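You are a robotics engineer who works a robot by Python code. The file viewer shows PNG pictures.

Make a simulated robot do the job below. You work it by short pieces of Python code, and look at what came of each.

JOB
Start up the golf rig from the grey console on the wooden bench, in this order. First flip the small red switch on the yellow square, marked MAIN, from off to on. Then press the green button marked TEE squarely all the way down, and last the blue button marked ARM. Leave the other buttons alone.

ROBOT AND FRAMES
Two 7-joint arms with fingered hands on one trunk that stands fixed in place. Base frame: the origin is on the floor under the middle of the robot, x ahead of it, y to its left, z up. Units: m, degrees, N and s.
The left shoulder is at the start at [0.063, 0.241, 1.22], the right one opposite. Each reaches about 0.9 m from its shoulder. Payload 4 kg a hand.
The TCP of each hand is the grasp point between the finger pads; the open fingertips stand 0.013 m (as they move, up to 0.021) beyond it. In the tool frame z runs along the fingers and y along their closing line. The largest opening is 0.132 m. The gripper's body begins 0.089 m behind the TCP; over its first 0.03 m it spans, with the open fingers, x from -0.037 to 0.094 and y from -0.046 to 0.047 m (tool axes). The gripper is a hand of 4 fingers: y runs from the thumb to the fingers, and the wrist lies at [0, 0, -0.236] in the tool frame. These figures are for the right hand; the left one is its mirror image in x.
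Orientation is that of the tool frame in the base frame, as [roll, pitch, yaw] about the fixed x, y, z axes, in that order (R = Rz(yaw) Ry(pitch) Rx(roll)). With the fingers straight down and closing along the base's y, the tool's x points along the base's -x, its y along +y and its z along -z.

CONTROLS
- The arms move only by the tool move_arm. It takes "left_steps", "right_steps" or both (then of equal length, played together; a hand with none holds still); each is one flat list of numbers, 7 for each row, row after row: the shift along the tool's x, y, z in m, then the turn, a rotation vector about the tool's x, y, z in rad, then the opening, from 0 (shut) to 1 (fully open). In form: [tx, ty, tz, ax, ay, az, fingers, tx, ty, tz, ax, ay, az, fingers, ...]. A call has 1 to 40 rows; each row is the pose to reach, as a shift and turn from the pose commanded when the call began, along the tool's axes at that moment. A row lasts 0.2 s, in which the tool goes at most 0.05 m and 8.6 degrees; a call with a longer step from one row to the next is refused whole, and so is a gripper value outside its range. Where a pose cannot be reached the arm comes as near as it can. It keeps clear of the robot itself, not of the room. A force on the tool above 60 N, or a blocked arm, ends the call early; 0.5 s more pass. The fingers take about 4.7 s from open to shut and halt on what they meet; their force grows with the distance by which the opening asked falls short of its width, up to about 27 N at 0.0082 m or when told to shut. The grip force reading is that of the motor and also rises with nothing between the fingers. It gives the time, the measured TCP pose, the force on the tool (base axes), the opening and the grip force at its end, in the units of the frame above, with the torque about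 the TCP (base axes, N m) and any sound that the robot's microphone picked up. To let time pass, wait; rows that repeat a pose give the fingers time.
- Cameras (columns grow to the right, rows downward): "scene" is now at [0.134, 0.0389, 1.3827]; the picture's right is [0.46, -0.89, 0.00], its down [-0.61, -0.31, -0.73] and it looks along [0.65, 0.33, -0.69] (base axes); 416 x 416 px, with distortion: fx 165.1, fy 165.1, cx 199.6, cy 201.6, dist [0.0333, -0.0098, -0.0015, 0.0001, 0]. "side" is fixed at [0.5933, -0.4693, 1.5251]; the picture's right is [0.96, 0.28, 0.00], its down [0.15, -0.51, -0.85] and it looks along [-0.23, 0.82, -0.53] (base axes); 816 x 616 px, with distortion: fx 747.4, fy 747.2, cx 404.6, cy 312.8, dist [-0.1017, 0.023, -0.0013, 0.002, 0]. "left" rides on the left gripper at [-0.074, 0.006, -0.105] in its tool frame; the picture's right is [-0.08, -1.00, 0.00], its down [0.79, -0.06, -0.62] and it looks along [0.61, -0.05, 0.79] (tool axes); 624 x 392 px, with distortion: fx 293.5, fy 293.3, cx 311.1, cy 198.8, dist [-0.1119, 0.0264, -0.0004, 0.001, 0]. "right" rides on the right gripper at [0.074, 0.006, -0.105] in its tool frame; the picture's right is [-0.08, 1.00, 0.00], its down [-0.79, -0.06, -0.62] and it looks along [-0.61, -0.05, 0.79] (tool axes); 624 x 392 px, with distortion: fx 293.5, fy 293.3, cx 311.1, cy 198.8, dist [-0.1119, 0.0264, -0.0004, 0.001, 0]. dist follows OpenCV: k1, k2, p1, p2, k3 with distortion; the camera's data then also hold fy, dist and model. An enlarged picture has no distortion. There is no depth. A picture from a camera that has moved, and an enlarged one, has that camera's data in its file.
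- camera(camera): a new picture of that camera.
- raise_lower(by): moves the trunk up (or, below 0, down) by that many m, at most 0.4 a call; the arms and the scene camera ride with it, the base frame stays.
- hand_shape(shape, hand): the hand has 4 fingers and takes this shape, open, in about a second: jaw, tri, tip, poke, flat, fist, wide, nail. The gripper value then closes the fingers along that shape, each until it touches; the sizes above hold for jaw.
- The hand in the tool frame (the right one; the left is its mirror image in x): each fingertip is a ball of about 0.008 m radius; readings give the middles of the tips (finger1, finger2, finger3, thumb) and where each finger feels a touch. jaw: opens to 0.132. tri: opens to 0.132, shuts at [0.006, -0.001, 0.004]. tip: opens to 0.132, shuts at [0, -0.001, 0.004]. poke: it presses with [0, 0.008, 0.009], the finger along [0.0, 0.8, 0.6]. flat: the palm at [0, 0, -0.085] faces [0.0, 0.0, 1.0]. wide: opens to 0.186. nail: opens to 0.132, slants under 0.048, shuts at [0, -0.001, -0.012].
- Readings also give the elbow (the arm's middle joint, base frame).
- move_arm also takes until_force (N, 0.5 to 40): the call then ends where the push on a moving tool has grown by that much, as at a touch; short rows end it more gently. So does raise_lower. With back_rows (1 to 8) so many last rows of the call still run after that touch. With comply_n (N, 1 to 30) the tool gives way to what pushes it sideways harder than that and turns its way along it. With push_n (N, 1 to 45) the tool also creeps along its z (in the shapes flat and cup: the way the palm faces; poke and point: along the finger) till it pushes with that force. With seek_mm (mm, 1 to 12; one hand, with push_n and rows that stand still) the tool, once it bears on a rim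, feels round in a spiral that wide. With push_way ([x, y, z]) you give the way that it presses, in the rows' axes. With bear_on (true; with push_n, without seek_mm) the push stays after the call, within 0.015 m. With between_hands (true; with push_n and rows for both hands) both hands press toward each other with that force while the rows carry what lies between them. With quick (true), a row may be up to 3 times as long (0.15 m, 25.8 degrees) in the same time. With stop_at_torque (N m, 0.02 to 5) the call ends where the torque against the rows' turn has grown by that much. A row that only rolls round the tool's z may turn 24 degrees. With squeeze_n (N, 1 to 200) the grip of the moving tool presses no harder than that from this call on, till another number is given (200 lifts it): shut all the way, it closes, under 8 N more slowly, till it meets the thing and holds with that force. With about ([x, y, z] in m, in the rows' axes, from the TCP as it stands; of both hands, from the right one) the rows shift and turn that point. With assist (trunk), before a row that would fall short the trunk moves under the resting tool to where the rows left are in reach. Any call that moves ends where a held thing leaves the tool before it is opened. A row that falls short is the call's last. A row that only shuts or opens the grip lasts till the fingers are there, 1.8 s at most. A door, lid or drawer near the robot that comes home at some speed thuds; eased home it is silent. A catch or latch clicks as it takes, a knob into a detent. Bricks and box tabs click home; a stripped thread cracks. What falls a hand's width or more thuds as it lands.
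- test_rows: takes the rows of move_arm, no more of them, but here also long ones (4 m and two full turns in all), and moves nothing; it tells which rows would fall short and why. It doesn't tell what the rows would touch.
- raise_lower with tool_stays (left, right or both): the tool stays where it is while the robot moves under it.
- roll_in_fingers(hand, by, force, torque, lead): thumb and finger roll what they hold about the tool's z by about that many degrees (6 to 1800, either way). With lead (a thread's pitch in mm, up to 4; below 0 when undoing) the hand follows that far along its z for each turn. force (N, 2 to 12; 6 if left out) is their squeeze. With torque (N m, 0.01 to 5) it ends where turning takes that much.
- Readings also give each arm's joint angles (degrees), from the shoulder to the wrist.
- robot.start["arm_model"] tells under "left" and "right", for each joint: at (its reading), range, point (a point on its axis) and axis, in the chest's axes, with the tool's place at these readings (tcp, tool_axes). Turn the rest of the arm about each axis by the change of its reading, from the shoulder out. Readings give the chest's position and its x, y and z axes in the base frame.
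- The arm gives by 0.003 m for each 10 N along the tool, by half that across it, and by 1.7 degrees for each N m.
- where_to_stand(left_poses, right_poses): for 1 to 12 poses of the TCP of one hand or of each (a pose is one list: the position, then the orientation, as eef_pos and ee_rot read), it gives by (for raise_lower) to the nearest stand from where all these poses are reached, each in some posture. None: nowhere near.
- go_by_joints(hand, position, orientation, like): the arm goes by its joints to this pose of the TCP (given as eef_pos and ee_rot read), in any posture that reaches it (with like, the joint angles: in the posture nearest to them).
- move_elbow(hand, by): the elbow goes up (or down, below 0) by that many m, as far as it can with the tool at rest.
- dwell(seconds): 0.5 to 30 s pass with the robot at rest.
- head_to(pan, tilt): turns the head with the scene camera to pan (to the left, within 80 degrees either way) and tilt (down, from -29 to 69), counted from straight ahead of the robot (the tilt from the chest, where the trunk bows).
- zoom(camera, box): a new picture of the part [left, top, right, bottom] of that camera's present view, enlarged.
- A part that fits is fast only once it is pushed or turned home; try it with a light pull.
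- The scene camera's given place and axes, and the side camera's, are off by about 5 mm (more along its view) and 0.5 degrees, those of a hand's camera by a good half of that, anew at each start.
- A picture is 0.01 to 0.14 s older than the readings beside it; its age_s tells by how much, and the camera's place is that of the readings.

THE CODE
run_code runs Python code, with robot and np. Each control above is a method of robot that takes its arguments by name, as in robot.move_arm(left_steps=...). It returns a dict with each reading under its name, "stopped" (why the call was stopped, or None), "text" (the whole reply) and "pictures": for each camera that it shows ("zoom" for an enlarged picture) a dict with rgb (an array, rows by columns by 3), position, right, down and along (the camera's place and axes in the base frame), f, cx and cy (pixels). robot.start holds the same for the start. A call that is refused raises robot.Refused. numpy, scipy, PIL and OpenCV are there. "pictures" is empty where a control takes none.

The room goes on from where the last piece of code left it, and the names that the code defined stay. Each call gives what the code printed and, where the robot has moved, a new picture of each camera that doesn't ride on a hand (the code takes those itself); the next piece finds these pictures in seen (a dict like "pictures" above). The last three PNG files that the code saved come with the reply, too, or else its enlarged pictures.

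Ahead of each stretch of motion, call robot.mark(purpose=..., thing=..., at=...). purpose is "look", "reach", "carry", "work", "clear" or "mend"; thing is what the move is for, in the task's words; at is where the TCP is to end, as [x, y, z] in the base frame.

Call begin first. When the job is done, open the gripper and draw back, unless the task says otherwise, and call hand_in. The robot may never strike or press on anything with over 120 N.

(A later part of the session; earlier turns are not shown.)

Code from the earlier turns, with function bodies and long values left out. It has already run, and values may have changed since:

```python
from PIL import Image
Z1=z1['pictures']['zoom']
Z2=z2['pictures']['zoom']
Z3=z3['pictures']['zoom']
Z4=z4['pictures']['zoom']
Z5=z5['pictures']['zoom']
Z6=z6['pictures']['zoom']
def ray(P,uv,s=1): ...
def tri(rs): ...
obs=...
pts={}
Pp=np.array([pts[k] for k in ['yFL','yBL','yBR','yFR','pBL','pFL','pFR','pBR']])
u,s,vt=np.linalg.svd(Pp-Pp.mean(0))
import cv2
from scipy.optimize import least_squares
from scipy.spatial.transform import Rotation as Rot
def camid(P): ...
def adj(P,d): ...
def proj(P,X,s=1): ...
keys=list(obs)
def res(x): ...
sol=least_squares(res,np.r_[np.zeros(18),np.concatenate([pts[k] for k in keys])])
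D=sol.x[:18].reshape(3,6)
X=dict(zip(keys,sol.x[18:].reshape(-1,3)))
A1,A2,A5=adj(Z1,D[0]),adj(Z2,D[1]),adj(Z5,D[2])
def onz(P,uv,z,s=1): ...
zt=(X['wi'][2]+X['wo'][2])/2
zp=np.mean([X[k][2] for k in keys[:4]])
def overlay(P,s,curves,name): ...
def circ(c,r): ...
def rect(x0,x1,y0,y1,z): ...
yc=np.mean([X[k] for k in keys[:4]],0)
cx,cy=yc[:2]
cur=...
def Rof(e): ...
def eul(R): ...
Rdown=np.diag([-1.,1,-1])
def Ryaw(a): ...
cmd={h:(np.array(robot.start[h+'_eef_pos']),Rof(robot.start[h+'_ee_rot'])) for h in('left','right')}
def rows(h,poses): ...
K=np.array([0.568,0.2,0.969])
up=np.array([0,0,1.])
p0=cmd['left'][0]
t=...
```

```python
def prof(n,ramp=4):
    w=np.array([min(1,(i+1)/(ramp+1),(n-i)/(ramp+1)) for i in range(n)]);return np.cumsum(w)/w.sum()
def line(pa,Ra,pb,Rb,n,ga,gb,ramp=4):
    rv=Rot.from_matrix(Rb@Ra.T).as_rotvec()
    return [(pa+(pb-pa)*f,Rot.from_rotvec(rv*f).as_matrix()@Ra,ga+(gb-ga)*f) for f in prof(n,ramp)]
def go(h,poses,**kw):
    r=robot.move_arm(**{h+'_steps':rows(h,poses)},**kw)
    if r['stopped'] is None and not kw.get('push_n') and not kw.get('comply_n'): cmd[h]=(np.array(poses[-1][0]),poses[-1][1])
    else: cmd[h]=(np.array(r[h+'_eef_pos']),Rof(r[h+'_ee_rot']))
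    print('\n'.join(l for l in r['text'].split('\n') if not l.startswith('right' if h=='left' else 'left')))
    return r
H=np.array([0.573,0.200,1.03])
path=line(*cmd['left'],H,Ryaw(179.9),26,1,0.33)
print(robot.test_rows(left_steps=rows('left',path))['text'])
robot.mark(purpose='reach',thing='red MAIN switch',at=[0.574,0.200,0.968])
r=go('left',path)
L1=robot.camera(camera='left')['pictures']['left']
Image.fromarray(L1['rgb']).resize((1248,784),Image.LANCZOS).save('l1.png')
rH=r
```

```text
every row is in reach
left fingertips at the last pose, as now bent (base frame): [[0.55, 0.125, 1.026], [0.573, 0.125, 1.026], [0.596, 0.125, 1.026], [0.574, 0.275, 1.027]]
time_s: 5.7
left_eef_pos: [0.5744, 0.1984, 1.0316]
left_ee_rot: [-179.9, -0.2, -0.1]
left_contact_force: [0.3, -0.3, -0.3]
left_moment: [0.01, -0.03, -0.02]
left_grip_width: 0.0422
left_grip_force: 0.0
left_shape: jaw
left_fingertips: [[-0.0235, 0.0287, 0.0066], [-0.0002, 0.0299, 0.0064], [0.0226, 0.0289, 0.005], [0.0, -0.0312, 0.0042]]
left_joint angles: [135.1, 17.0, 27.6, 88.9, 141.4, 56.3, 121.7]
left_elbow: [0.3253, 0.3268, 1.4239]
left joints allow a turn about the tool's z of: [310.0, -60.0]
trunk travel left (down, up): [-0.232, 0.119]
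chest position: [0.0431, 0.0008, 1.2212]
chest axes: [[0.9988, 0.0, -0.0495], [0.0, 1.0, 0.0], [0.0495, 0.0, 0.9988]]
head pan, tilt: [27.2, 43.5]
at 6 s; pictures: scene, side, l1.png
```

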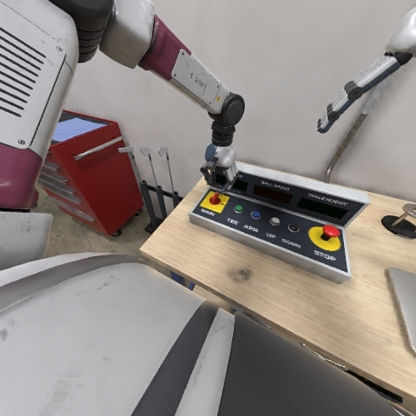

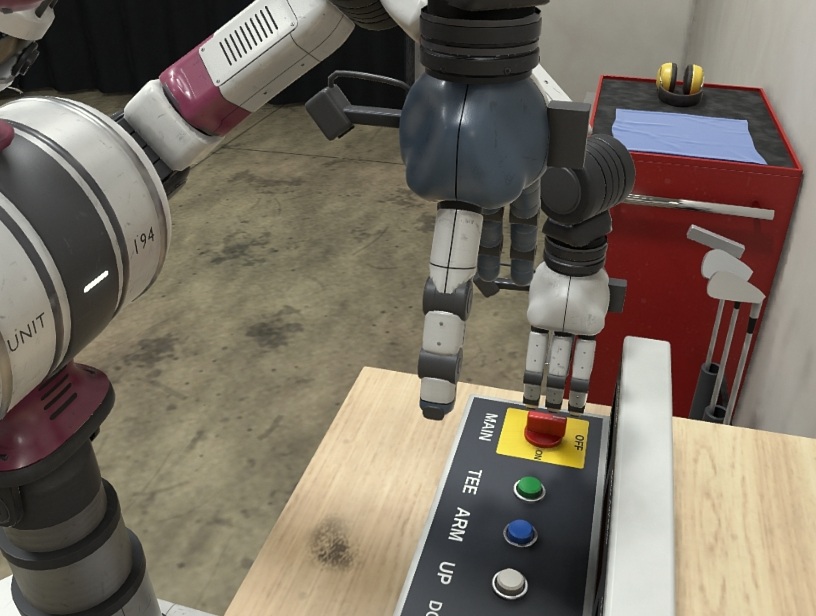

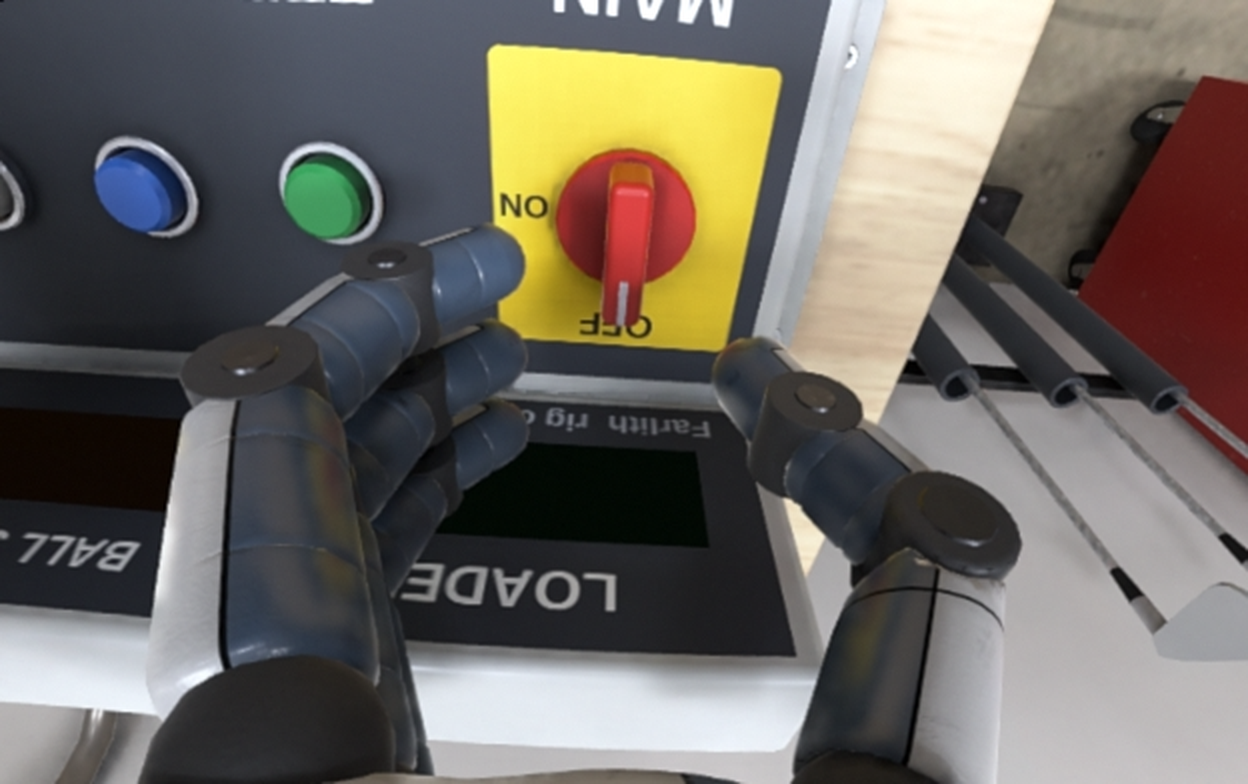

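```python
def zm(cam,box,name,s=2):
    Z=robot.zoom(camera=cam,box=box)['pictures']['zoom']
    Image.fromarray(Z['rgb']).resize((int(Z['rgb'].shape[1]*s),int(Z['rgb'].shape[0]*s)),Image.LANCZOS).save(name)
    return Z
Z7=zm('left',[150,10,470,240],'z7.png')
Z8=zm('left',[20,30,220,155],'z8.png')
Z9=zm('side',[480,330,660,470],'z9.png',1.5)
print({a:b for a,b in Z7.items() if a!='rgb'})
```

```text
{'position': array([0.4988, 0.1928, 1.1382]), 'right': array([-0.0762,  0.997 ,  0.0019]), 'down': array([0.782 , 0.0585, 0.6205]), 'along': array([ 0.6186,  0.0488, -0.7842]), 'f': 461.2, 'cx': 314.7, 'cy': 321.0, 'age_s': 0.116}
at 6 s; pictures: z7.png, z8.png, z9.png
```

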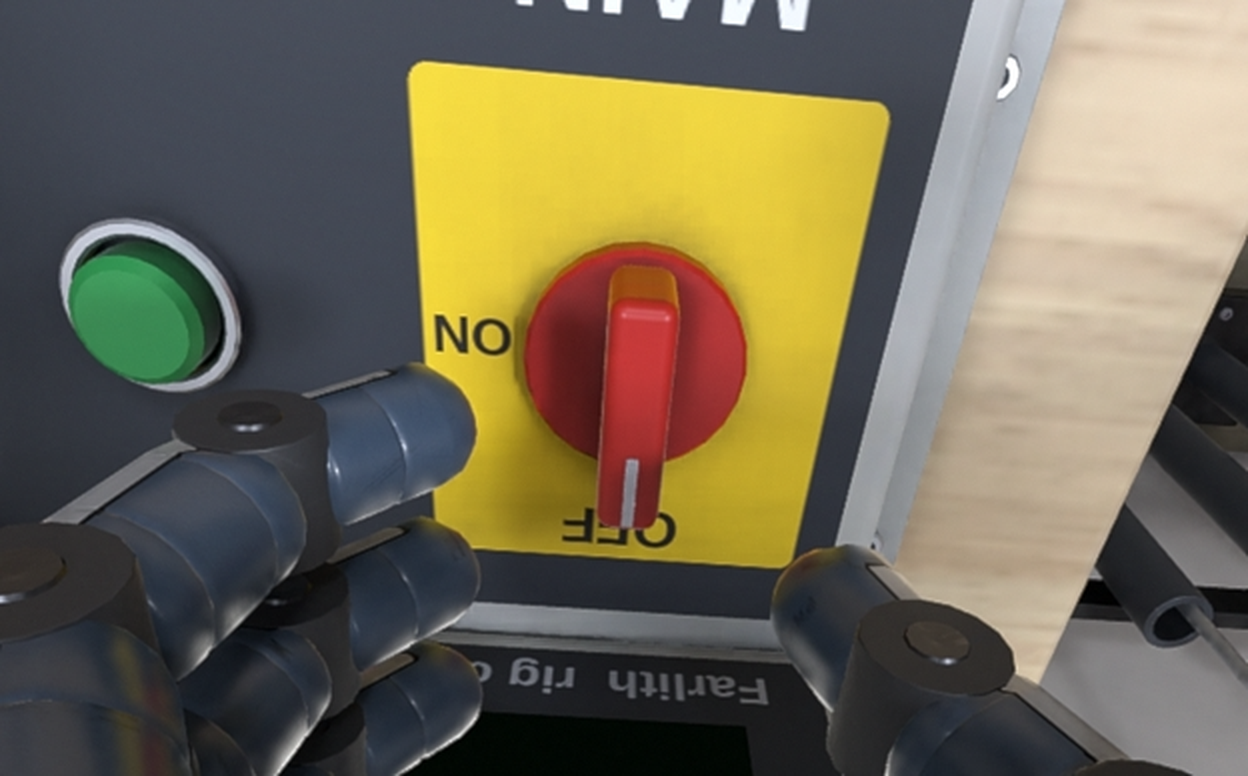

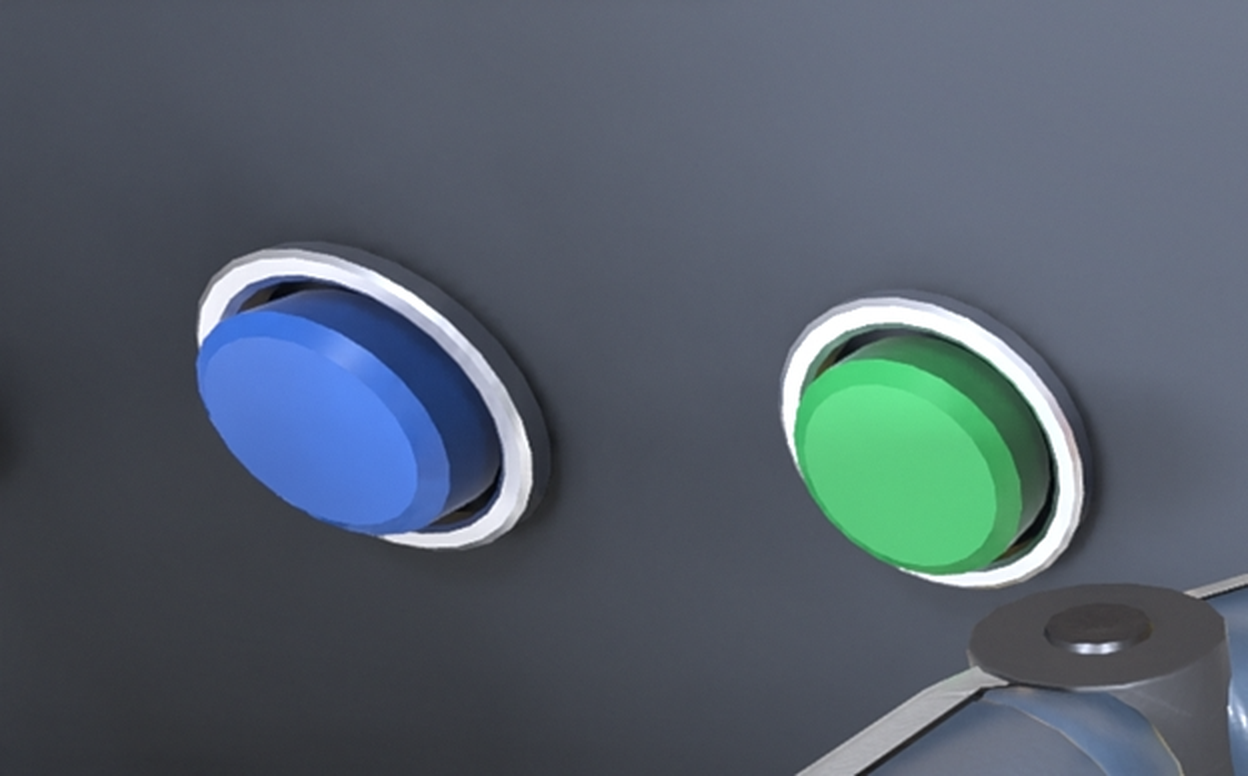

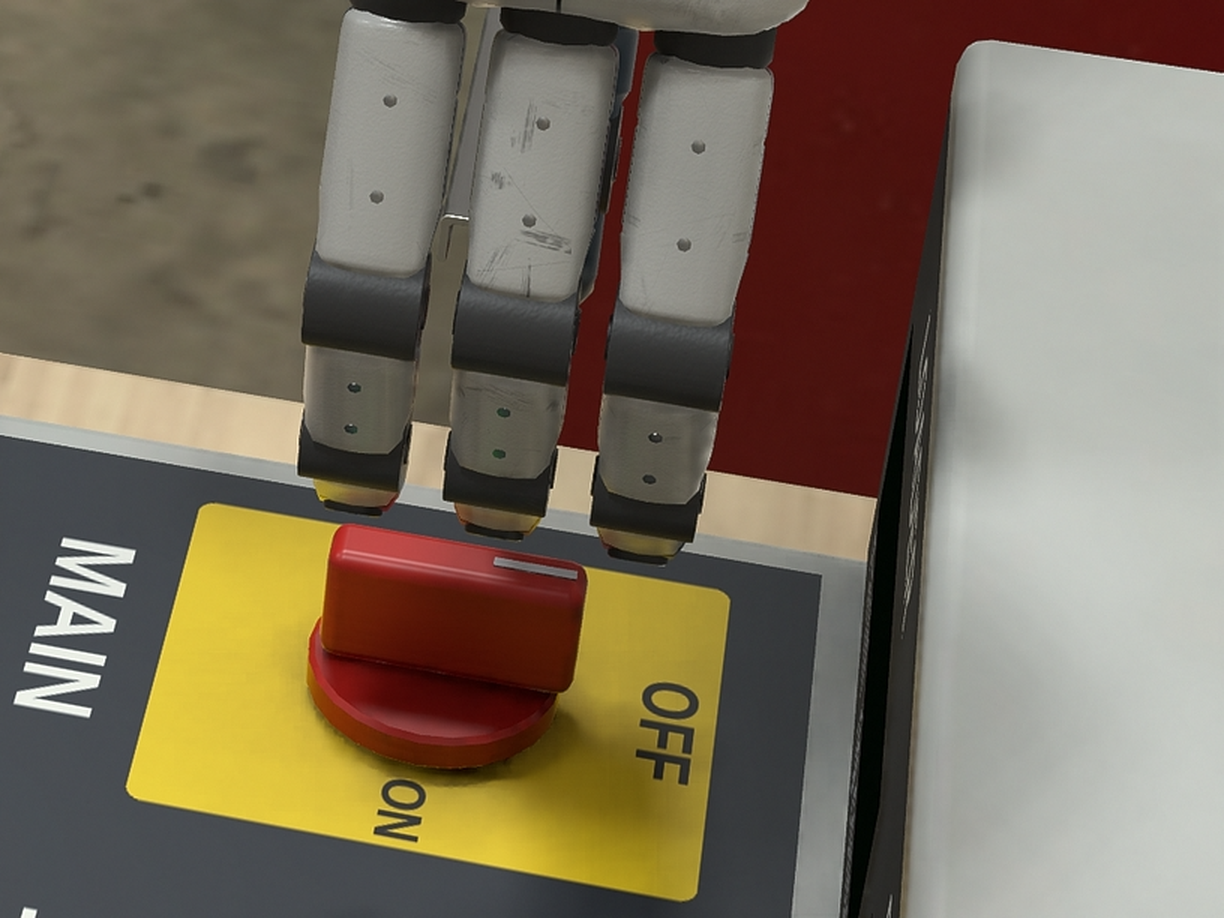

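```python
obs['yFL'].append((Z7,(893,102),2));obs['yFR'].append((Z7,(406,60),2));obs['yBL'].append((Z7,(792,569),2))
obs['wi'].append((Z7,(632,460),2));obs['wo'].append((Z7,(627,527),2));obs['pBL'].append((Z7,(822,625),2)) if False else None
obs['green'].append((Z8,(899,476),2));obs['blue'].append((Z8,(310,432),2))
def camid(P):
    p=P['position']
    if 'cam' in P:return P['cam']
    return 0 if abs(p[0]-0.5933)<1e-3 else 1 if abs(p[0]-0.134)<1e-3 else 2
Z7['cam']=Z8['cam']=3
def tips(r,h='left'):
    return np.array(r[h+'_eef_pos'])+np.array(r[h+'_fingertips'])@Rof(r[h+'_ee_rot']).T
T=tips(rH);print(T);print(proj(Z7,T,2));print(proj(Z9,T,1.5))
known=[(Z7,uv,2,p) for uv,p in zip([(414,427),(425,573),(432,692),(828,600)],T)]
flat=['yFL','yBL','yBR','yFR','pBL','pFL','pFR','pBR']
def res(x):
    D=x[:24].reshape(4,6);XX=dict(zip(keys,x[24:].reshape(-1,3)));r=[]
    for k,p in XX.items():
        for P,uv,s in obs[k]:
            r+=list((proj(adj(P,D[camid(P)]),p,s)[0]-uv)/2.5)
    for P,uv,s,p in known:r+=list((proj(adj(P,D[camid(P)]),p,s)[0]-uv)/6)
    zz=np.array([XX[k][2] for k in flat]);r+=list((zz-zz.mean())/0.0005)
    zz=np.array([XX[k][2] for k in ('green','blue','white')]);r+=list((zz-zz.mean())/0.0005)
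    for i,w in enumerate([1,1,0.55,0.55]):
        r+=list(D[i,:3]/(0.004*w))+list(D[i,3:]/(np.radians(0.35)*w))
    return np.array(r)
sol=least_squares(res,np.r_[np.zeros(24),np.concatenate([pts[k] for k in keys])])
D=sol.x[:24].reshape(4,6);X=dict(zip(keys,sol.x[24:].reshape(-1,3)))
sd=np.sqrt(np.diag(np.linalg.inv(sol.jac.T@sol.jac)))[24:].reshape(-1,3)
print(D,sol.cost)
for k,s_ in zip(keys,sd):print(k,X[k],s_)
zt=(X['wi'][2]+X['wo'][2])/2; zp=np.mean([X[k][2] for k in keys[:4]])
yc=np.mean([X[k] for k in keys[:4]],0);print('yellow centre',yc,zt)
A7=adj(Z7,D[3]);A9=adj(Z9,D[0])
for uv in [(525,355),(747,355),(640,247),(680,455),(590,453),(560,280),(720,285)]:
    q=onz(A7,uv,zp+0.008,2);print('disc',q,np.linalg.norm((q-yc)[:2]))
cx,cy=yc[:2]
cur=[circ([cx,cy,zp+0.008],0.022),rect(cx-0.021,cx+0.023,cy-0.0055,cy+0.0055,zt),rect(cx-0.021,cx+0.023,cy-0.0055,cy+0.0055,zp+0.008)]
def ball(P,c,r=0.008):
    d=c-P['position'];d/=np.linalg.norm(d);a=np.cross(d,[0,0.3,1]);a/=np.linalg.norm(a);b=np.cross(d,a)
    t=np.linspace(0,2*np.pi,40)[:,None];return c+r*(np.cos(t)*a+np.sin(t)*b)
overlay(A7,2,cur+[ball(A7,c) for c in T],'o7.png');overlay(A9,1.5,cur+[ball(A9,c) for c in T],'o9.png')
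# thumb knuckle
def rawray(P,uv,s):
    Km=np.array([[P['f'],0,P['cx']],[0,P['fy'],P['cy']],[0,0,1]])
    n=cv2.undistortPoints(np.array([[[(uv[0]+.5)/s-.5,(uv[1]+.5)/s-.5]]]),Km,np.array(P['dist']))[0,0]
    return P['position'],P['along']+n[0]*P['right']+n[1]*P['down']
for uv,xo in [((1021,535),-0.011),((955,515),-0.011),((1003,630),-0.005),((181,375),-0.034)]:
    o,d=rawray(adj(L1,D[3]),uv,2);q=o+d*(rH['left_eef_pos'][0]+xo-o[0])/d[0];print('knuckle',q-rH['left_eef_pos'])
```

```text
[[0.5509 0.1698 1.0249]
 [0.5742 0.1685 1.0251]
 [0.597  0.1695 1.0266]
 [0.5745 0.2296 1.0275]]
[[421.0532 404.5279]
 [422.3446 555.6182]
 [435.7835 681.2045]
 [839.1001 592.1669]]
[[352.7097 464.1477]
 [494.0135 491.9767]
 [636.6709 505.69  ]
 [536.6331 268.1772]]
[[-0.0007  0.0052 -0.0018 -0.002   0.002  -0.0019]
 [ 0.0008  0.      0.      0.0043 -0.003   0.0054]
 [-0.0013  0.0002  0.0053  0.0011 -0.0008  0.0011]
 [-0.0015  0.0004 -0.0015  0.0019  0.0002 -0.0017]] 16.674472467496958
yFL [0.5193 0.2406 0.9551] [0.0009 0.0007 0.0018]
yBL [0.6156 0.2412 0.955 ] [0.0012 0.0007 0.0018]
yBR [0.6157 0.1581 0.9551] [0.0012 0.0007 0.0018]
yFR [0.5193 0.1579 0.9552] [0.0009 0.0006 0.0017]
wi [0.5746 0.1997 0.9858] [0.001  0.0006 0.0017]
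wo [0.5884 0.2002 0.9859] [0.0011 0.0006 0.0017]
green [0.563  0.1072 0.9678] [0.0009 0.0006 0.0016]
blue [0.5629 0.0453 0.9676] [0.001  0.0009 0.0016]
white [ 0.5628 -0.0163  0.9674] [0.0012 0.0012 0.0016]
pBL [0.6308 0.2501 0.955 ] [0.0013 0.0009 0.0018]
pFL [0.4762 0.2492 0.9552] [0.001  0.0009 0.0018]
pFR [ 0.4765 -0.2078  0.955 ] [0.0014 0.002  0.0018]
pBR [ 0.6293 -0.2084  0.9551] [0.002  0.0021 0.0018]
dTL [0.6391 0.2491 1.0605] [0.0022 0.0022 0.0025]
dTR [ 0.637  -0.2071  1.0615] [0.003  0.0024 0.0031]
stop [ 0.5679 -0.1582  0.9933] [0.0021 0.002  0.0031]
yellow centre [0.5675 0.1995 0.9551] 0.9858749093545687
disc [0.5653 0.1787 0.9631] 0.020892042132656552
disc [0.5621 0.2213 0.9631] 0.022489280178201083
disc [0.5439 0.1992 0.9631] 0.0235716192551115
disc [0.5841 0.2107 0.9631] 0.020089629965765073
disc [0.585  0.1922 0.9631] 0.01900030071755186
disc [0.5507 0.185  0.9631] 0.022129096878819945
disc [0.5495 0.2143 0.9631] 0.023374469640856845
knuckle [-0.011   0.0626  0.0503]
knuckle [-0.011   0.0529  0.0464]
knuckle [-0.005   0.0559  0.0632]
knuckle [-0.034  -0.0556  0.0508]
at 6 s; pictures: o7.png, o9.png
```

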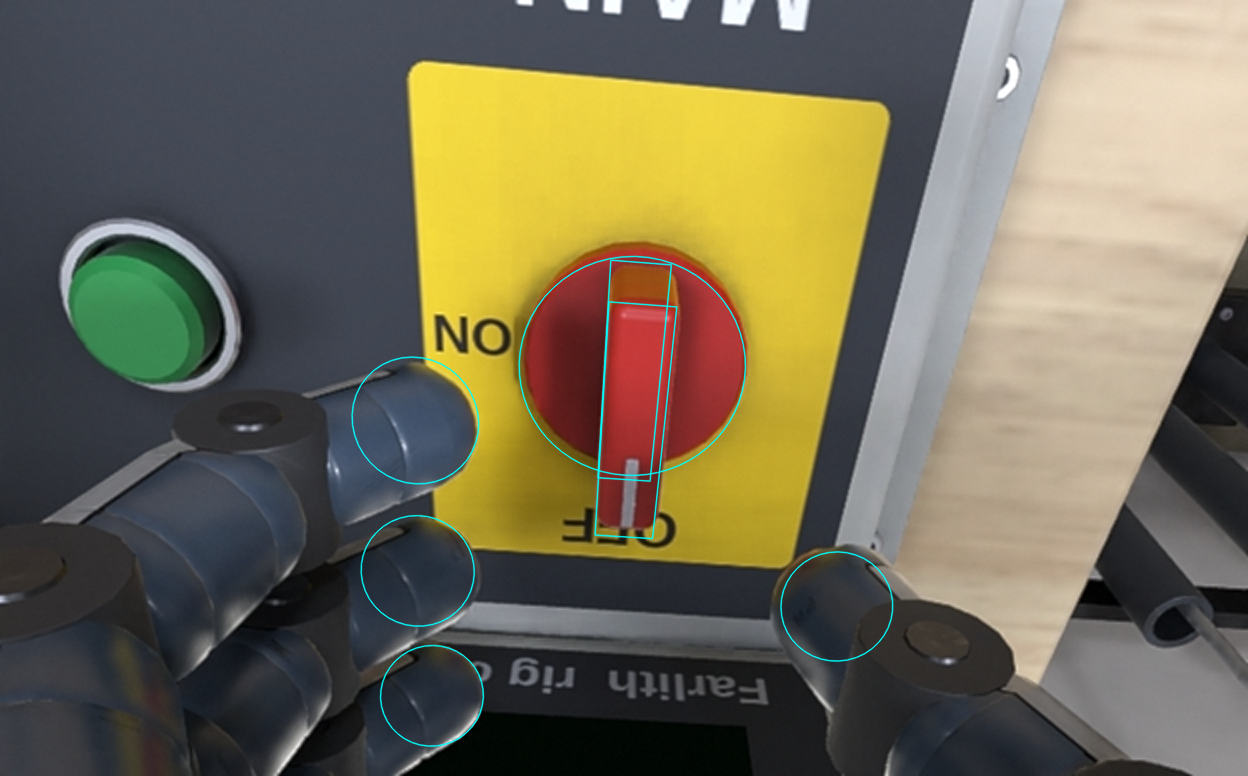

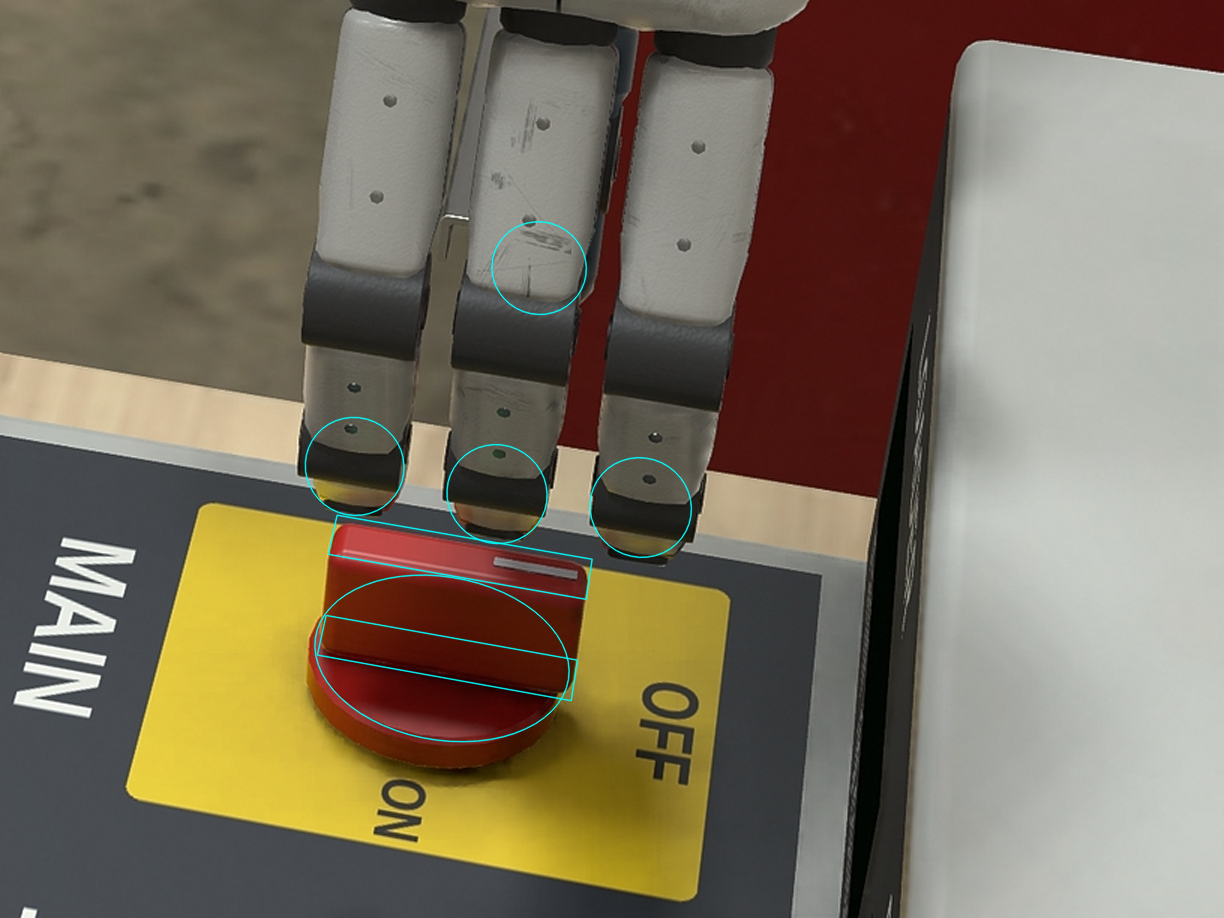

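```python
AX=np.array([0.5658,0.200,0.9805])
G=np.array([0.5745,0.1995,0.9805])
cmd['left']=(np.array(rH['left_eef_pos']),Rof(rH['left_ee_rot']))
path=line(*cmd['left'],G,Ryaw(180),6,0.33,0.2,ramp=2)+[(G,Ryaw(180),0.0)]
r=go('left',path,squeeze_n=18);rG=r
L2=robot.camera(camera='left')['pictures']['left']
Image.fromarray(L2['rgb']).resize((1248,784),Image.LANCZOS).save('l2.png')
Z10=zm('side',[480,330,660,470],'z10.png',1.5)
```

```text
time_s: 9.2
left_eef_pos: [0.5729, 0.2003, 0.9795]
left_ee_rot: [179.6, 0.3, 0.1]
left_contact_force: [0.1, 0.7, 0.1]
left_moment: [-0.07, -0.03, 0.11]
left_grip_width: 0.006
left_grip_force: 18.2
left_shape: jaw
left_fingertips: [[-0.0236, 0.0116, 0.005], [0.0, 0.0118, 0.0044], [0.0224, 0.0003, 0.0021], [-0.0003, -0.0122, 0.0027]]
left_touch: [[-0.0234, 0.0059, 0.005], [0.0004, 0.0069, 0.0048], [0.0142, 0.0014, 0.0007], [0.0006, -0.0046, 0.003]]
left_joint angles: [129.8, 16.6, 26.4, 89.1, 139.6, 50.9, 122.6]
left_elbow: [0.3488, 0.3259, 1.3962]
left joints allow a turn about the tool's z of: [310.0, -60.0]
trunk travel left (down, up): [-0.232, 0.119]
chest position: [0.0432, 0.001, 1.2212]
chest axes: [[0.9988, 0.0, -0.0496], [0.0, 1.0, -0.0002], [0.0496, 0.0002, 0.9988]]
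head pan, tilt: [27.2, 43.5]
at 9 s; pictures: scene, side, l2.png, z10.png
```

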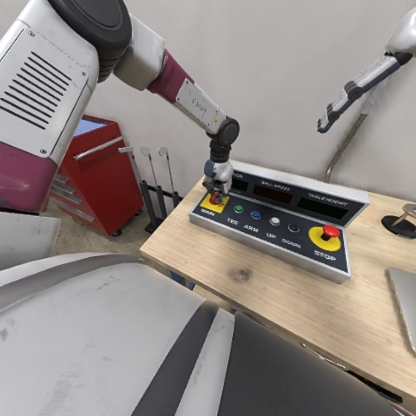

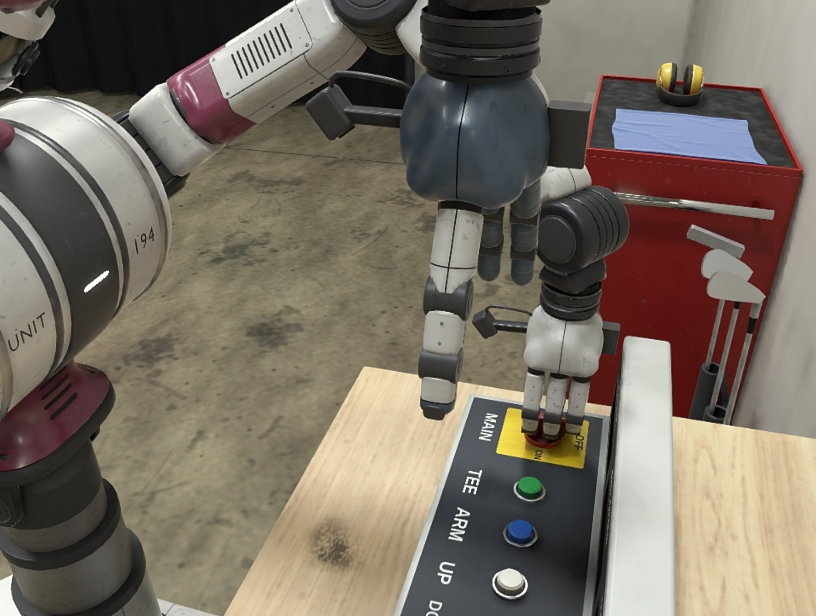

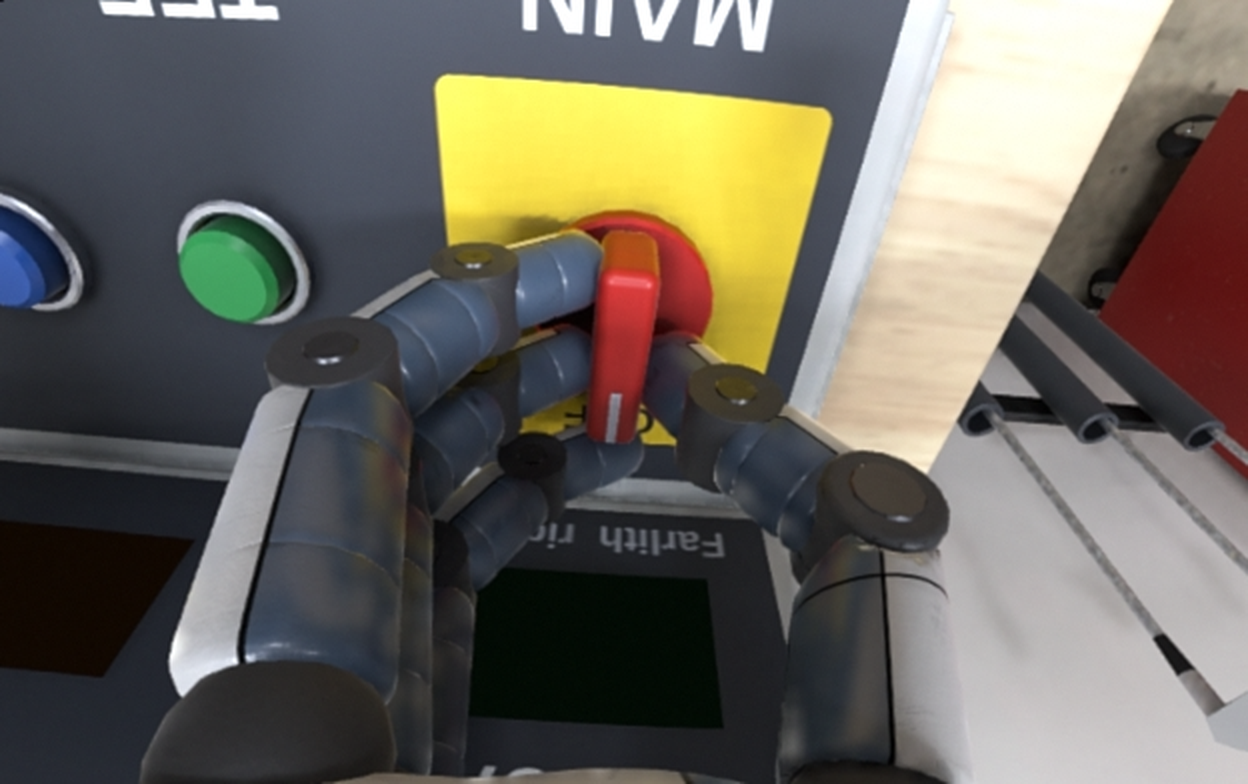

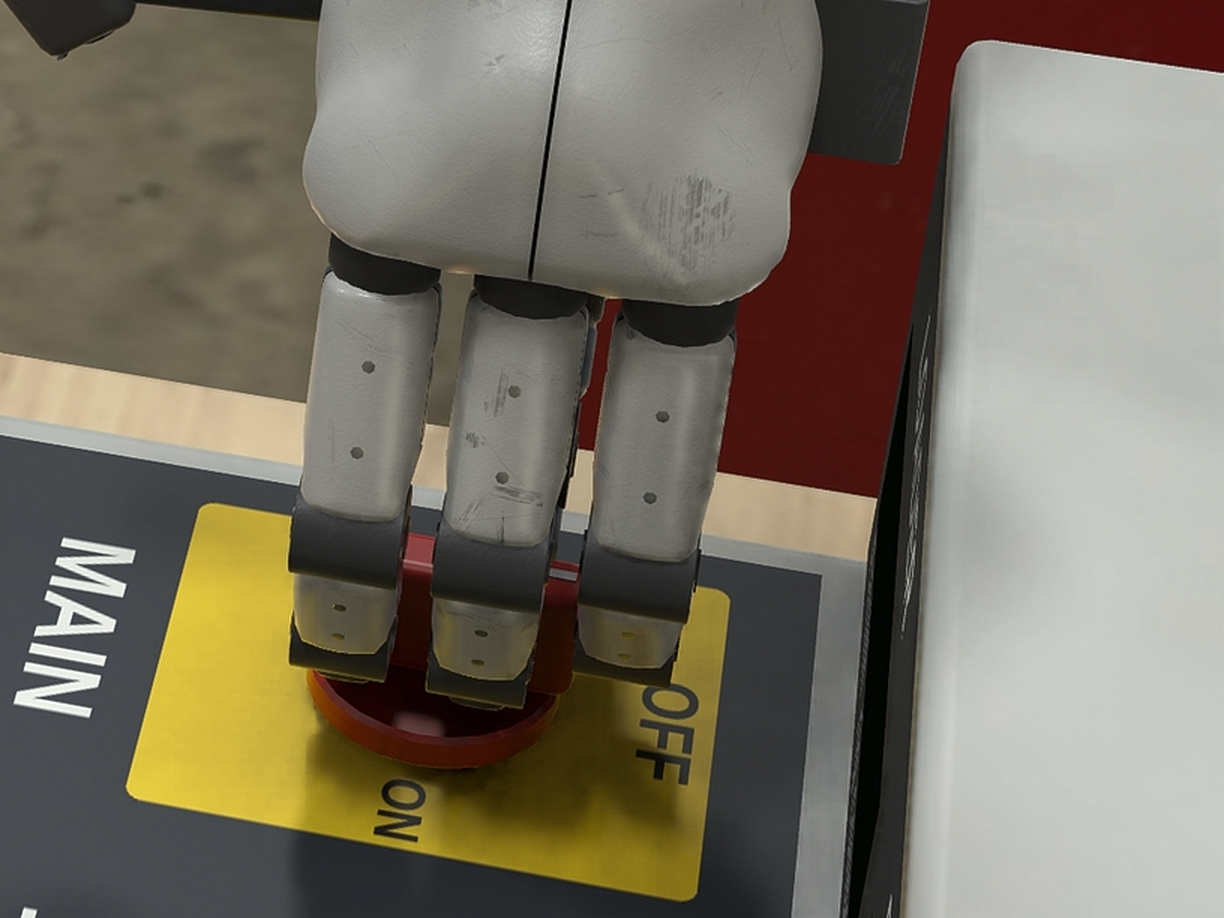

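```python
G=np.array([0.573,0.2005,0.9795]);AX=np.array([0.5659,0.2003,0.9795])
cmd['left']=(G,Ryaw(180))
def turnpose(a):
    Rz=Rot.from_euler('z',-a,degrees=True).as_matrix()
    return (AX+Rz@(G-AX),Ryaw(180-a),0.0)
path=[turnpose(91*f) for f in prof(15,2)]
robot.mark(purpose='work',thing='red MAIN switch',at=[float(v) for v in path[-1][0]])
r=go('left',path,stop_at_torque=0.7);rT=r
L3=robot.camera(camera='left')['pictures']['left']
Image.fromarray(L3['rgb']).resize((1248,784),Image.LANCZOS).save('l3.png')
Z11=zm('side',[480,330,660,470],'z11.png',1.5)
Z12=zm('scene',[180,130,380,330],'z12.png',2)
```

```text
time_s: 12.4
left_eef_pos: [0.5654, 0.1912, 0.9793]
left_ee_rot: [179.6, -0.3, -90.8]
left_contact_force: [-1.9, -4.7, 0.0]
left_moment: [0.04, 0.06, 0.22]
left_grip_width: 0.0052
left_grip_force: 17.9
left_shape: jaw
left_fingertips: [[-0.0222, 0.0131, 0.0062], [-0.0003, 0.012, 0.0064], [0.0231, -0.0004, 0.0013], [-0.0003, -0.0122, 0.0027]]
left_touch: [[-0.0235, 0.007, 0.0068], [-0.0006, 0.0071, 0.0063], [0.0149, 0.0038, -0.0005], [0.0004, -0.0048, 0.0022]]
left_joint angles: [122.9, 26.3, 42.6, 90.8, 121.1, 60.4, 43.9]
left_elbow: [0.3451, 0.3754, 1.361]
left joints allow a turn about the tool's z of: [220.0, -150.0]
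trunk travel left (down, up): [-0.232, 0.119]
chest position: [0.0432, 0.0004, 1.2212]
chest axes: [[0.9988, 0.0, -0.0496], [0.0, 1.0, 0.0004], [0.0496, -0.0004, 0.9988]]
head pan, tilt: [27.2, 43.5]
at 12 s; pictures: scene, side, l3.png, z11.png, z12.png
```

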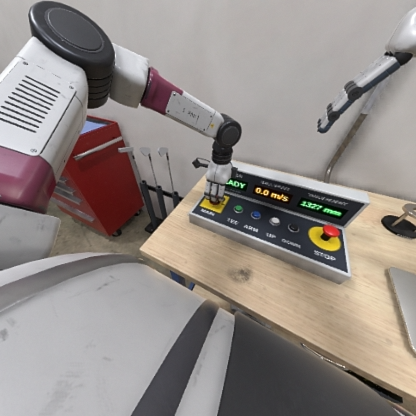

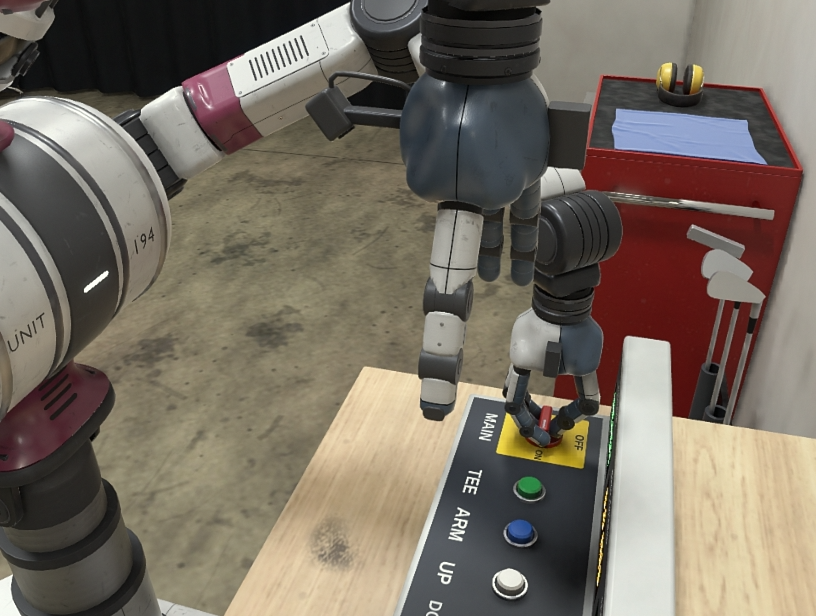

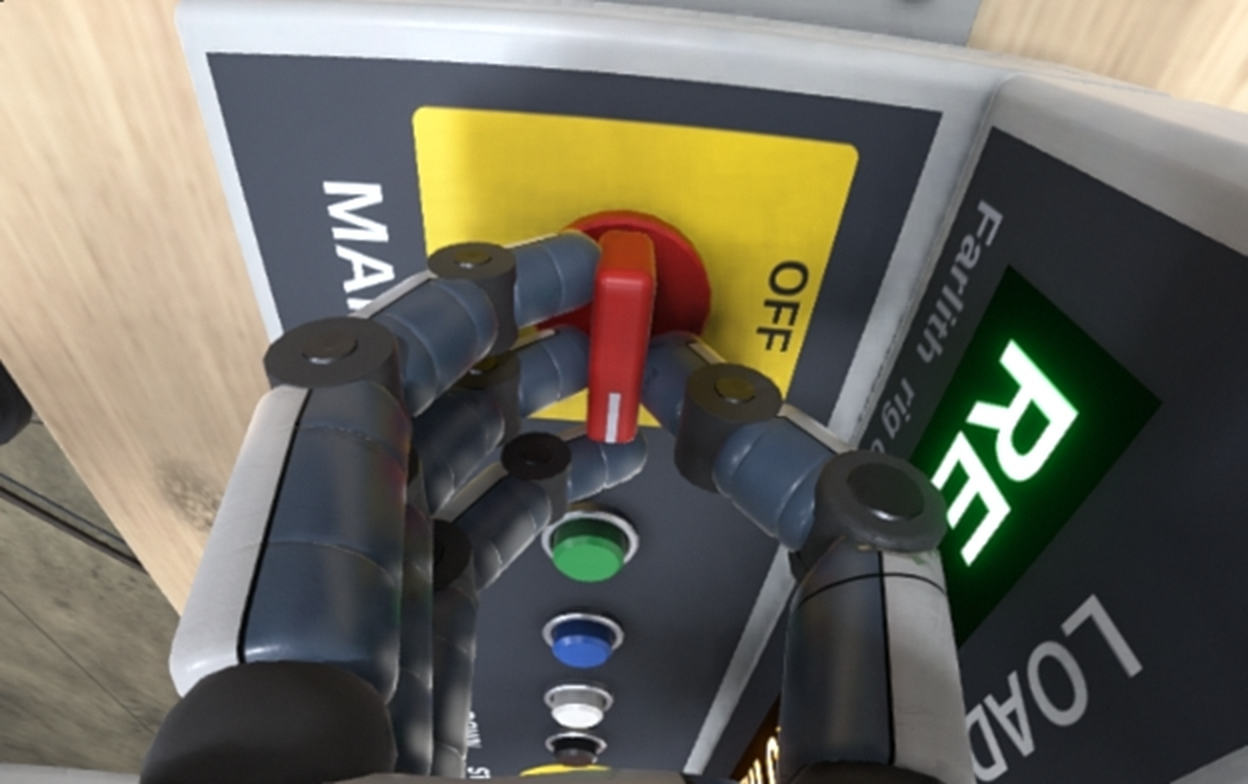

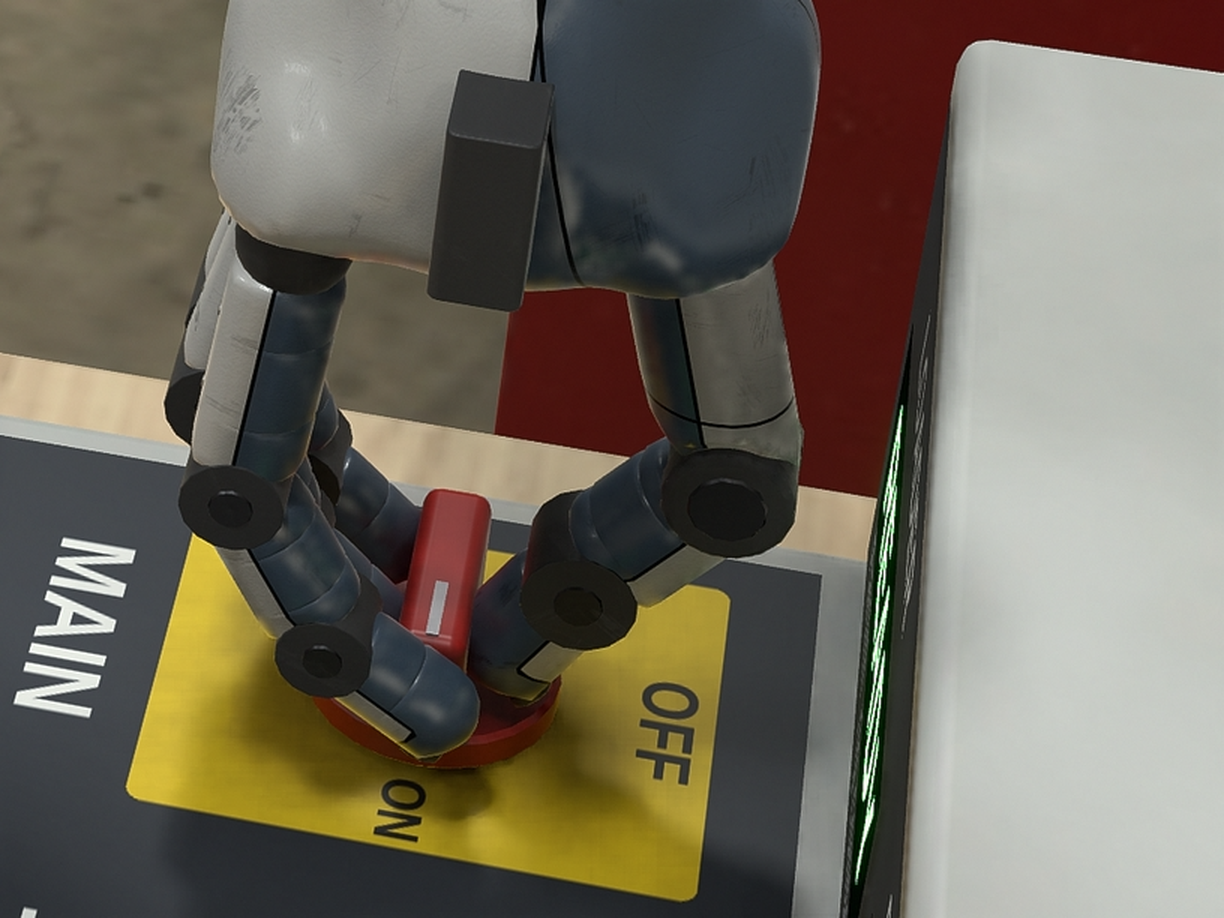

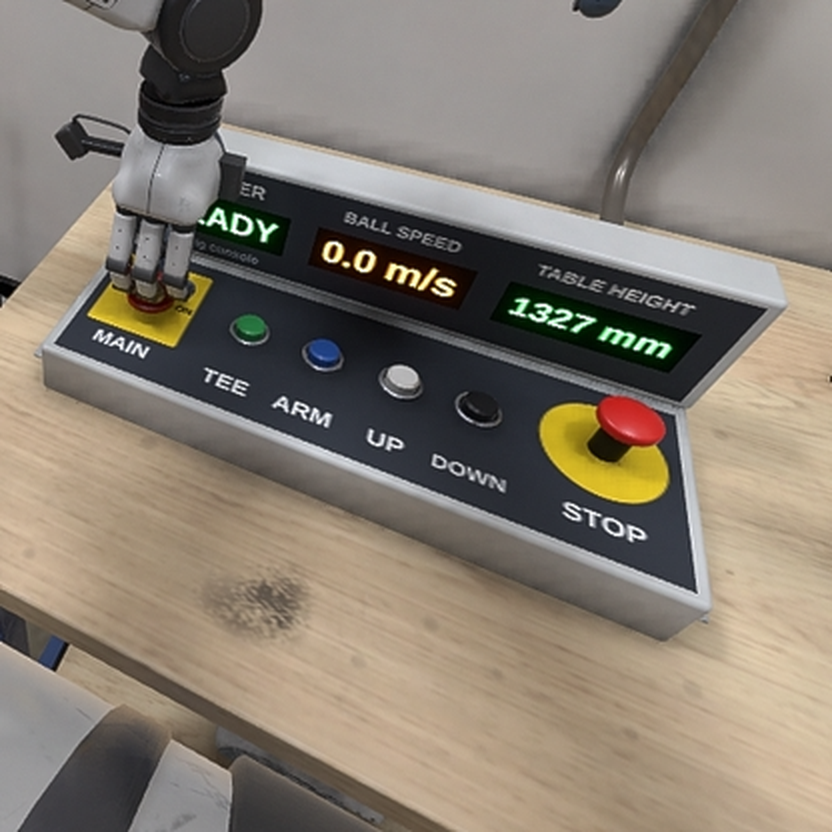

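```python
Z13=robot.zoom(camera='left',box=[210,240,380,350])['pictures']['zoom'];Z13['cam']=3
p,R=cmd['left']
Hv=np.array([0.548,0.150,1.035])
robot.mark(purpose='clear',thing='red MAIN switch',at=[float(v) for v in Hv])
g=0.2
path=[(p,R,g),(p+[0,0,0.008],R,g),(p+[0,0,0.022],R,g),(p+[-0.005,-0.008,0.038],R,g),(p+[-0.013,-0.027,0.050],R,g),(Hv,Ryaw(90),g)]
r=go('left',path)
robot.mark(purpose='reach',thing='green TEE button',at=[0.565,0.107,0.985])
r=robot.hand_shape(shape='poke',hand='left');rP=r
print('\n'.join(l for l in r['text'].split('\n') if not l.startswith('right')))
L4=robot.camera(camera='left')['pictures']['left']
Image.fromarray(L4['rgb']).resize((1248,784),Image.LANCZOS).save('l4.png')
Z14=zm('side',[420,290,700,520],'z14.png',1.5)
Image.fromarray(Z13['rgb']).resize((1248,776),Image.LANCZOS).save('z13.png')
```

```text
time_s: 15.4
left_eef_pos: [0.5495, 0.1487, 1.0364]
left_ee_rot: [179.9, -0.2, -89.8]
left_contact_force: [0.7, -0.4, 0.1]
left_moment: [0.0, -0.02, 0.0]
left_grip_width: 0.0265
left_grip_force: 0.0
left_shape: jaw
left_fingertips: [[-0.0231, 0.023, 0.0047], [0.0004, 0.0202, 0.0051], [0.0228, 0.0209, 0.0061], [-0.0009, -0.0235, 0.004]]
left_joint angles: [128.5, 23.1, 46.1, 93.2, 124.9, 64.6, 49.2]
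left_elbow: [0.3374, 0.3574, 1.3936]
left joints allow a turn about the tool's z of: [230.0, -150.0]
trunk travel left (down, up): [-0.232, 0.119]
chest position: [0.0431, 0.0008, 1.2212]
chest axes: [[0.9988, 0.0, -0.0495], [0.0, 1.0, 0.0], [0.0495, 0.0, 0.9988]]
head pan, tilt: [27.2, 43.5]
time_s: 17.0
left_eef_pos: [0.5496, 0.1488, 1.0364]
left_ee_rot: [179.9, -0.2, -89.8]
left_contact_force: [-1.2, 0.6, 0.6]
left_moment: [0.01, -0.01, 0.02]
left_grip_width: 0.0
left_grip_force: 0.2
left_shape: poke
left_fingertips: [[-0.0227, 0.0085, -0.0294], [0.0, 0.013, -0.0298], [0.023, 0.0095, -0.0307], [-0.001, 0.0001, 0.0037]]
left_joint angles: [128.5, 23.1, 46.1, 93.2, 124.9, 64.6, 49.1]
left_elbow: [0.3396, 0.3523, 1.3915]
trunk travel left (down, up): [-0.232, 0.119]
chest position: [0.0432, 0.0008, 1.2212]
chest axes: [[0.9988, 0.0, -0.0495], [0.0, 1.0, 0.0], [0.0495, 0.0, 0.9988]]
head pan, tilt: [27.2, 43.5]
at 17 s; pictures: scene, side, l4.png, z14.png, z13.png
```

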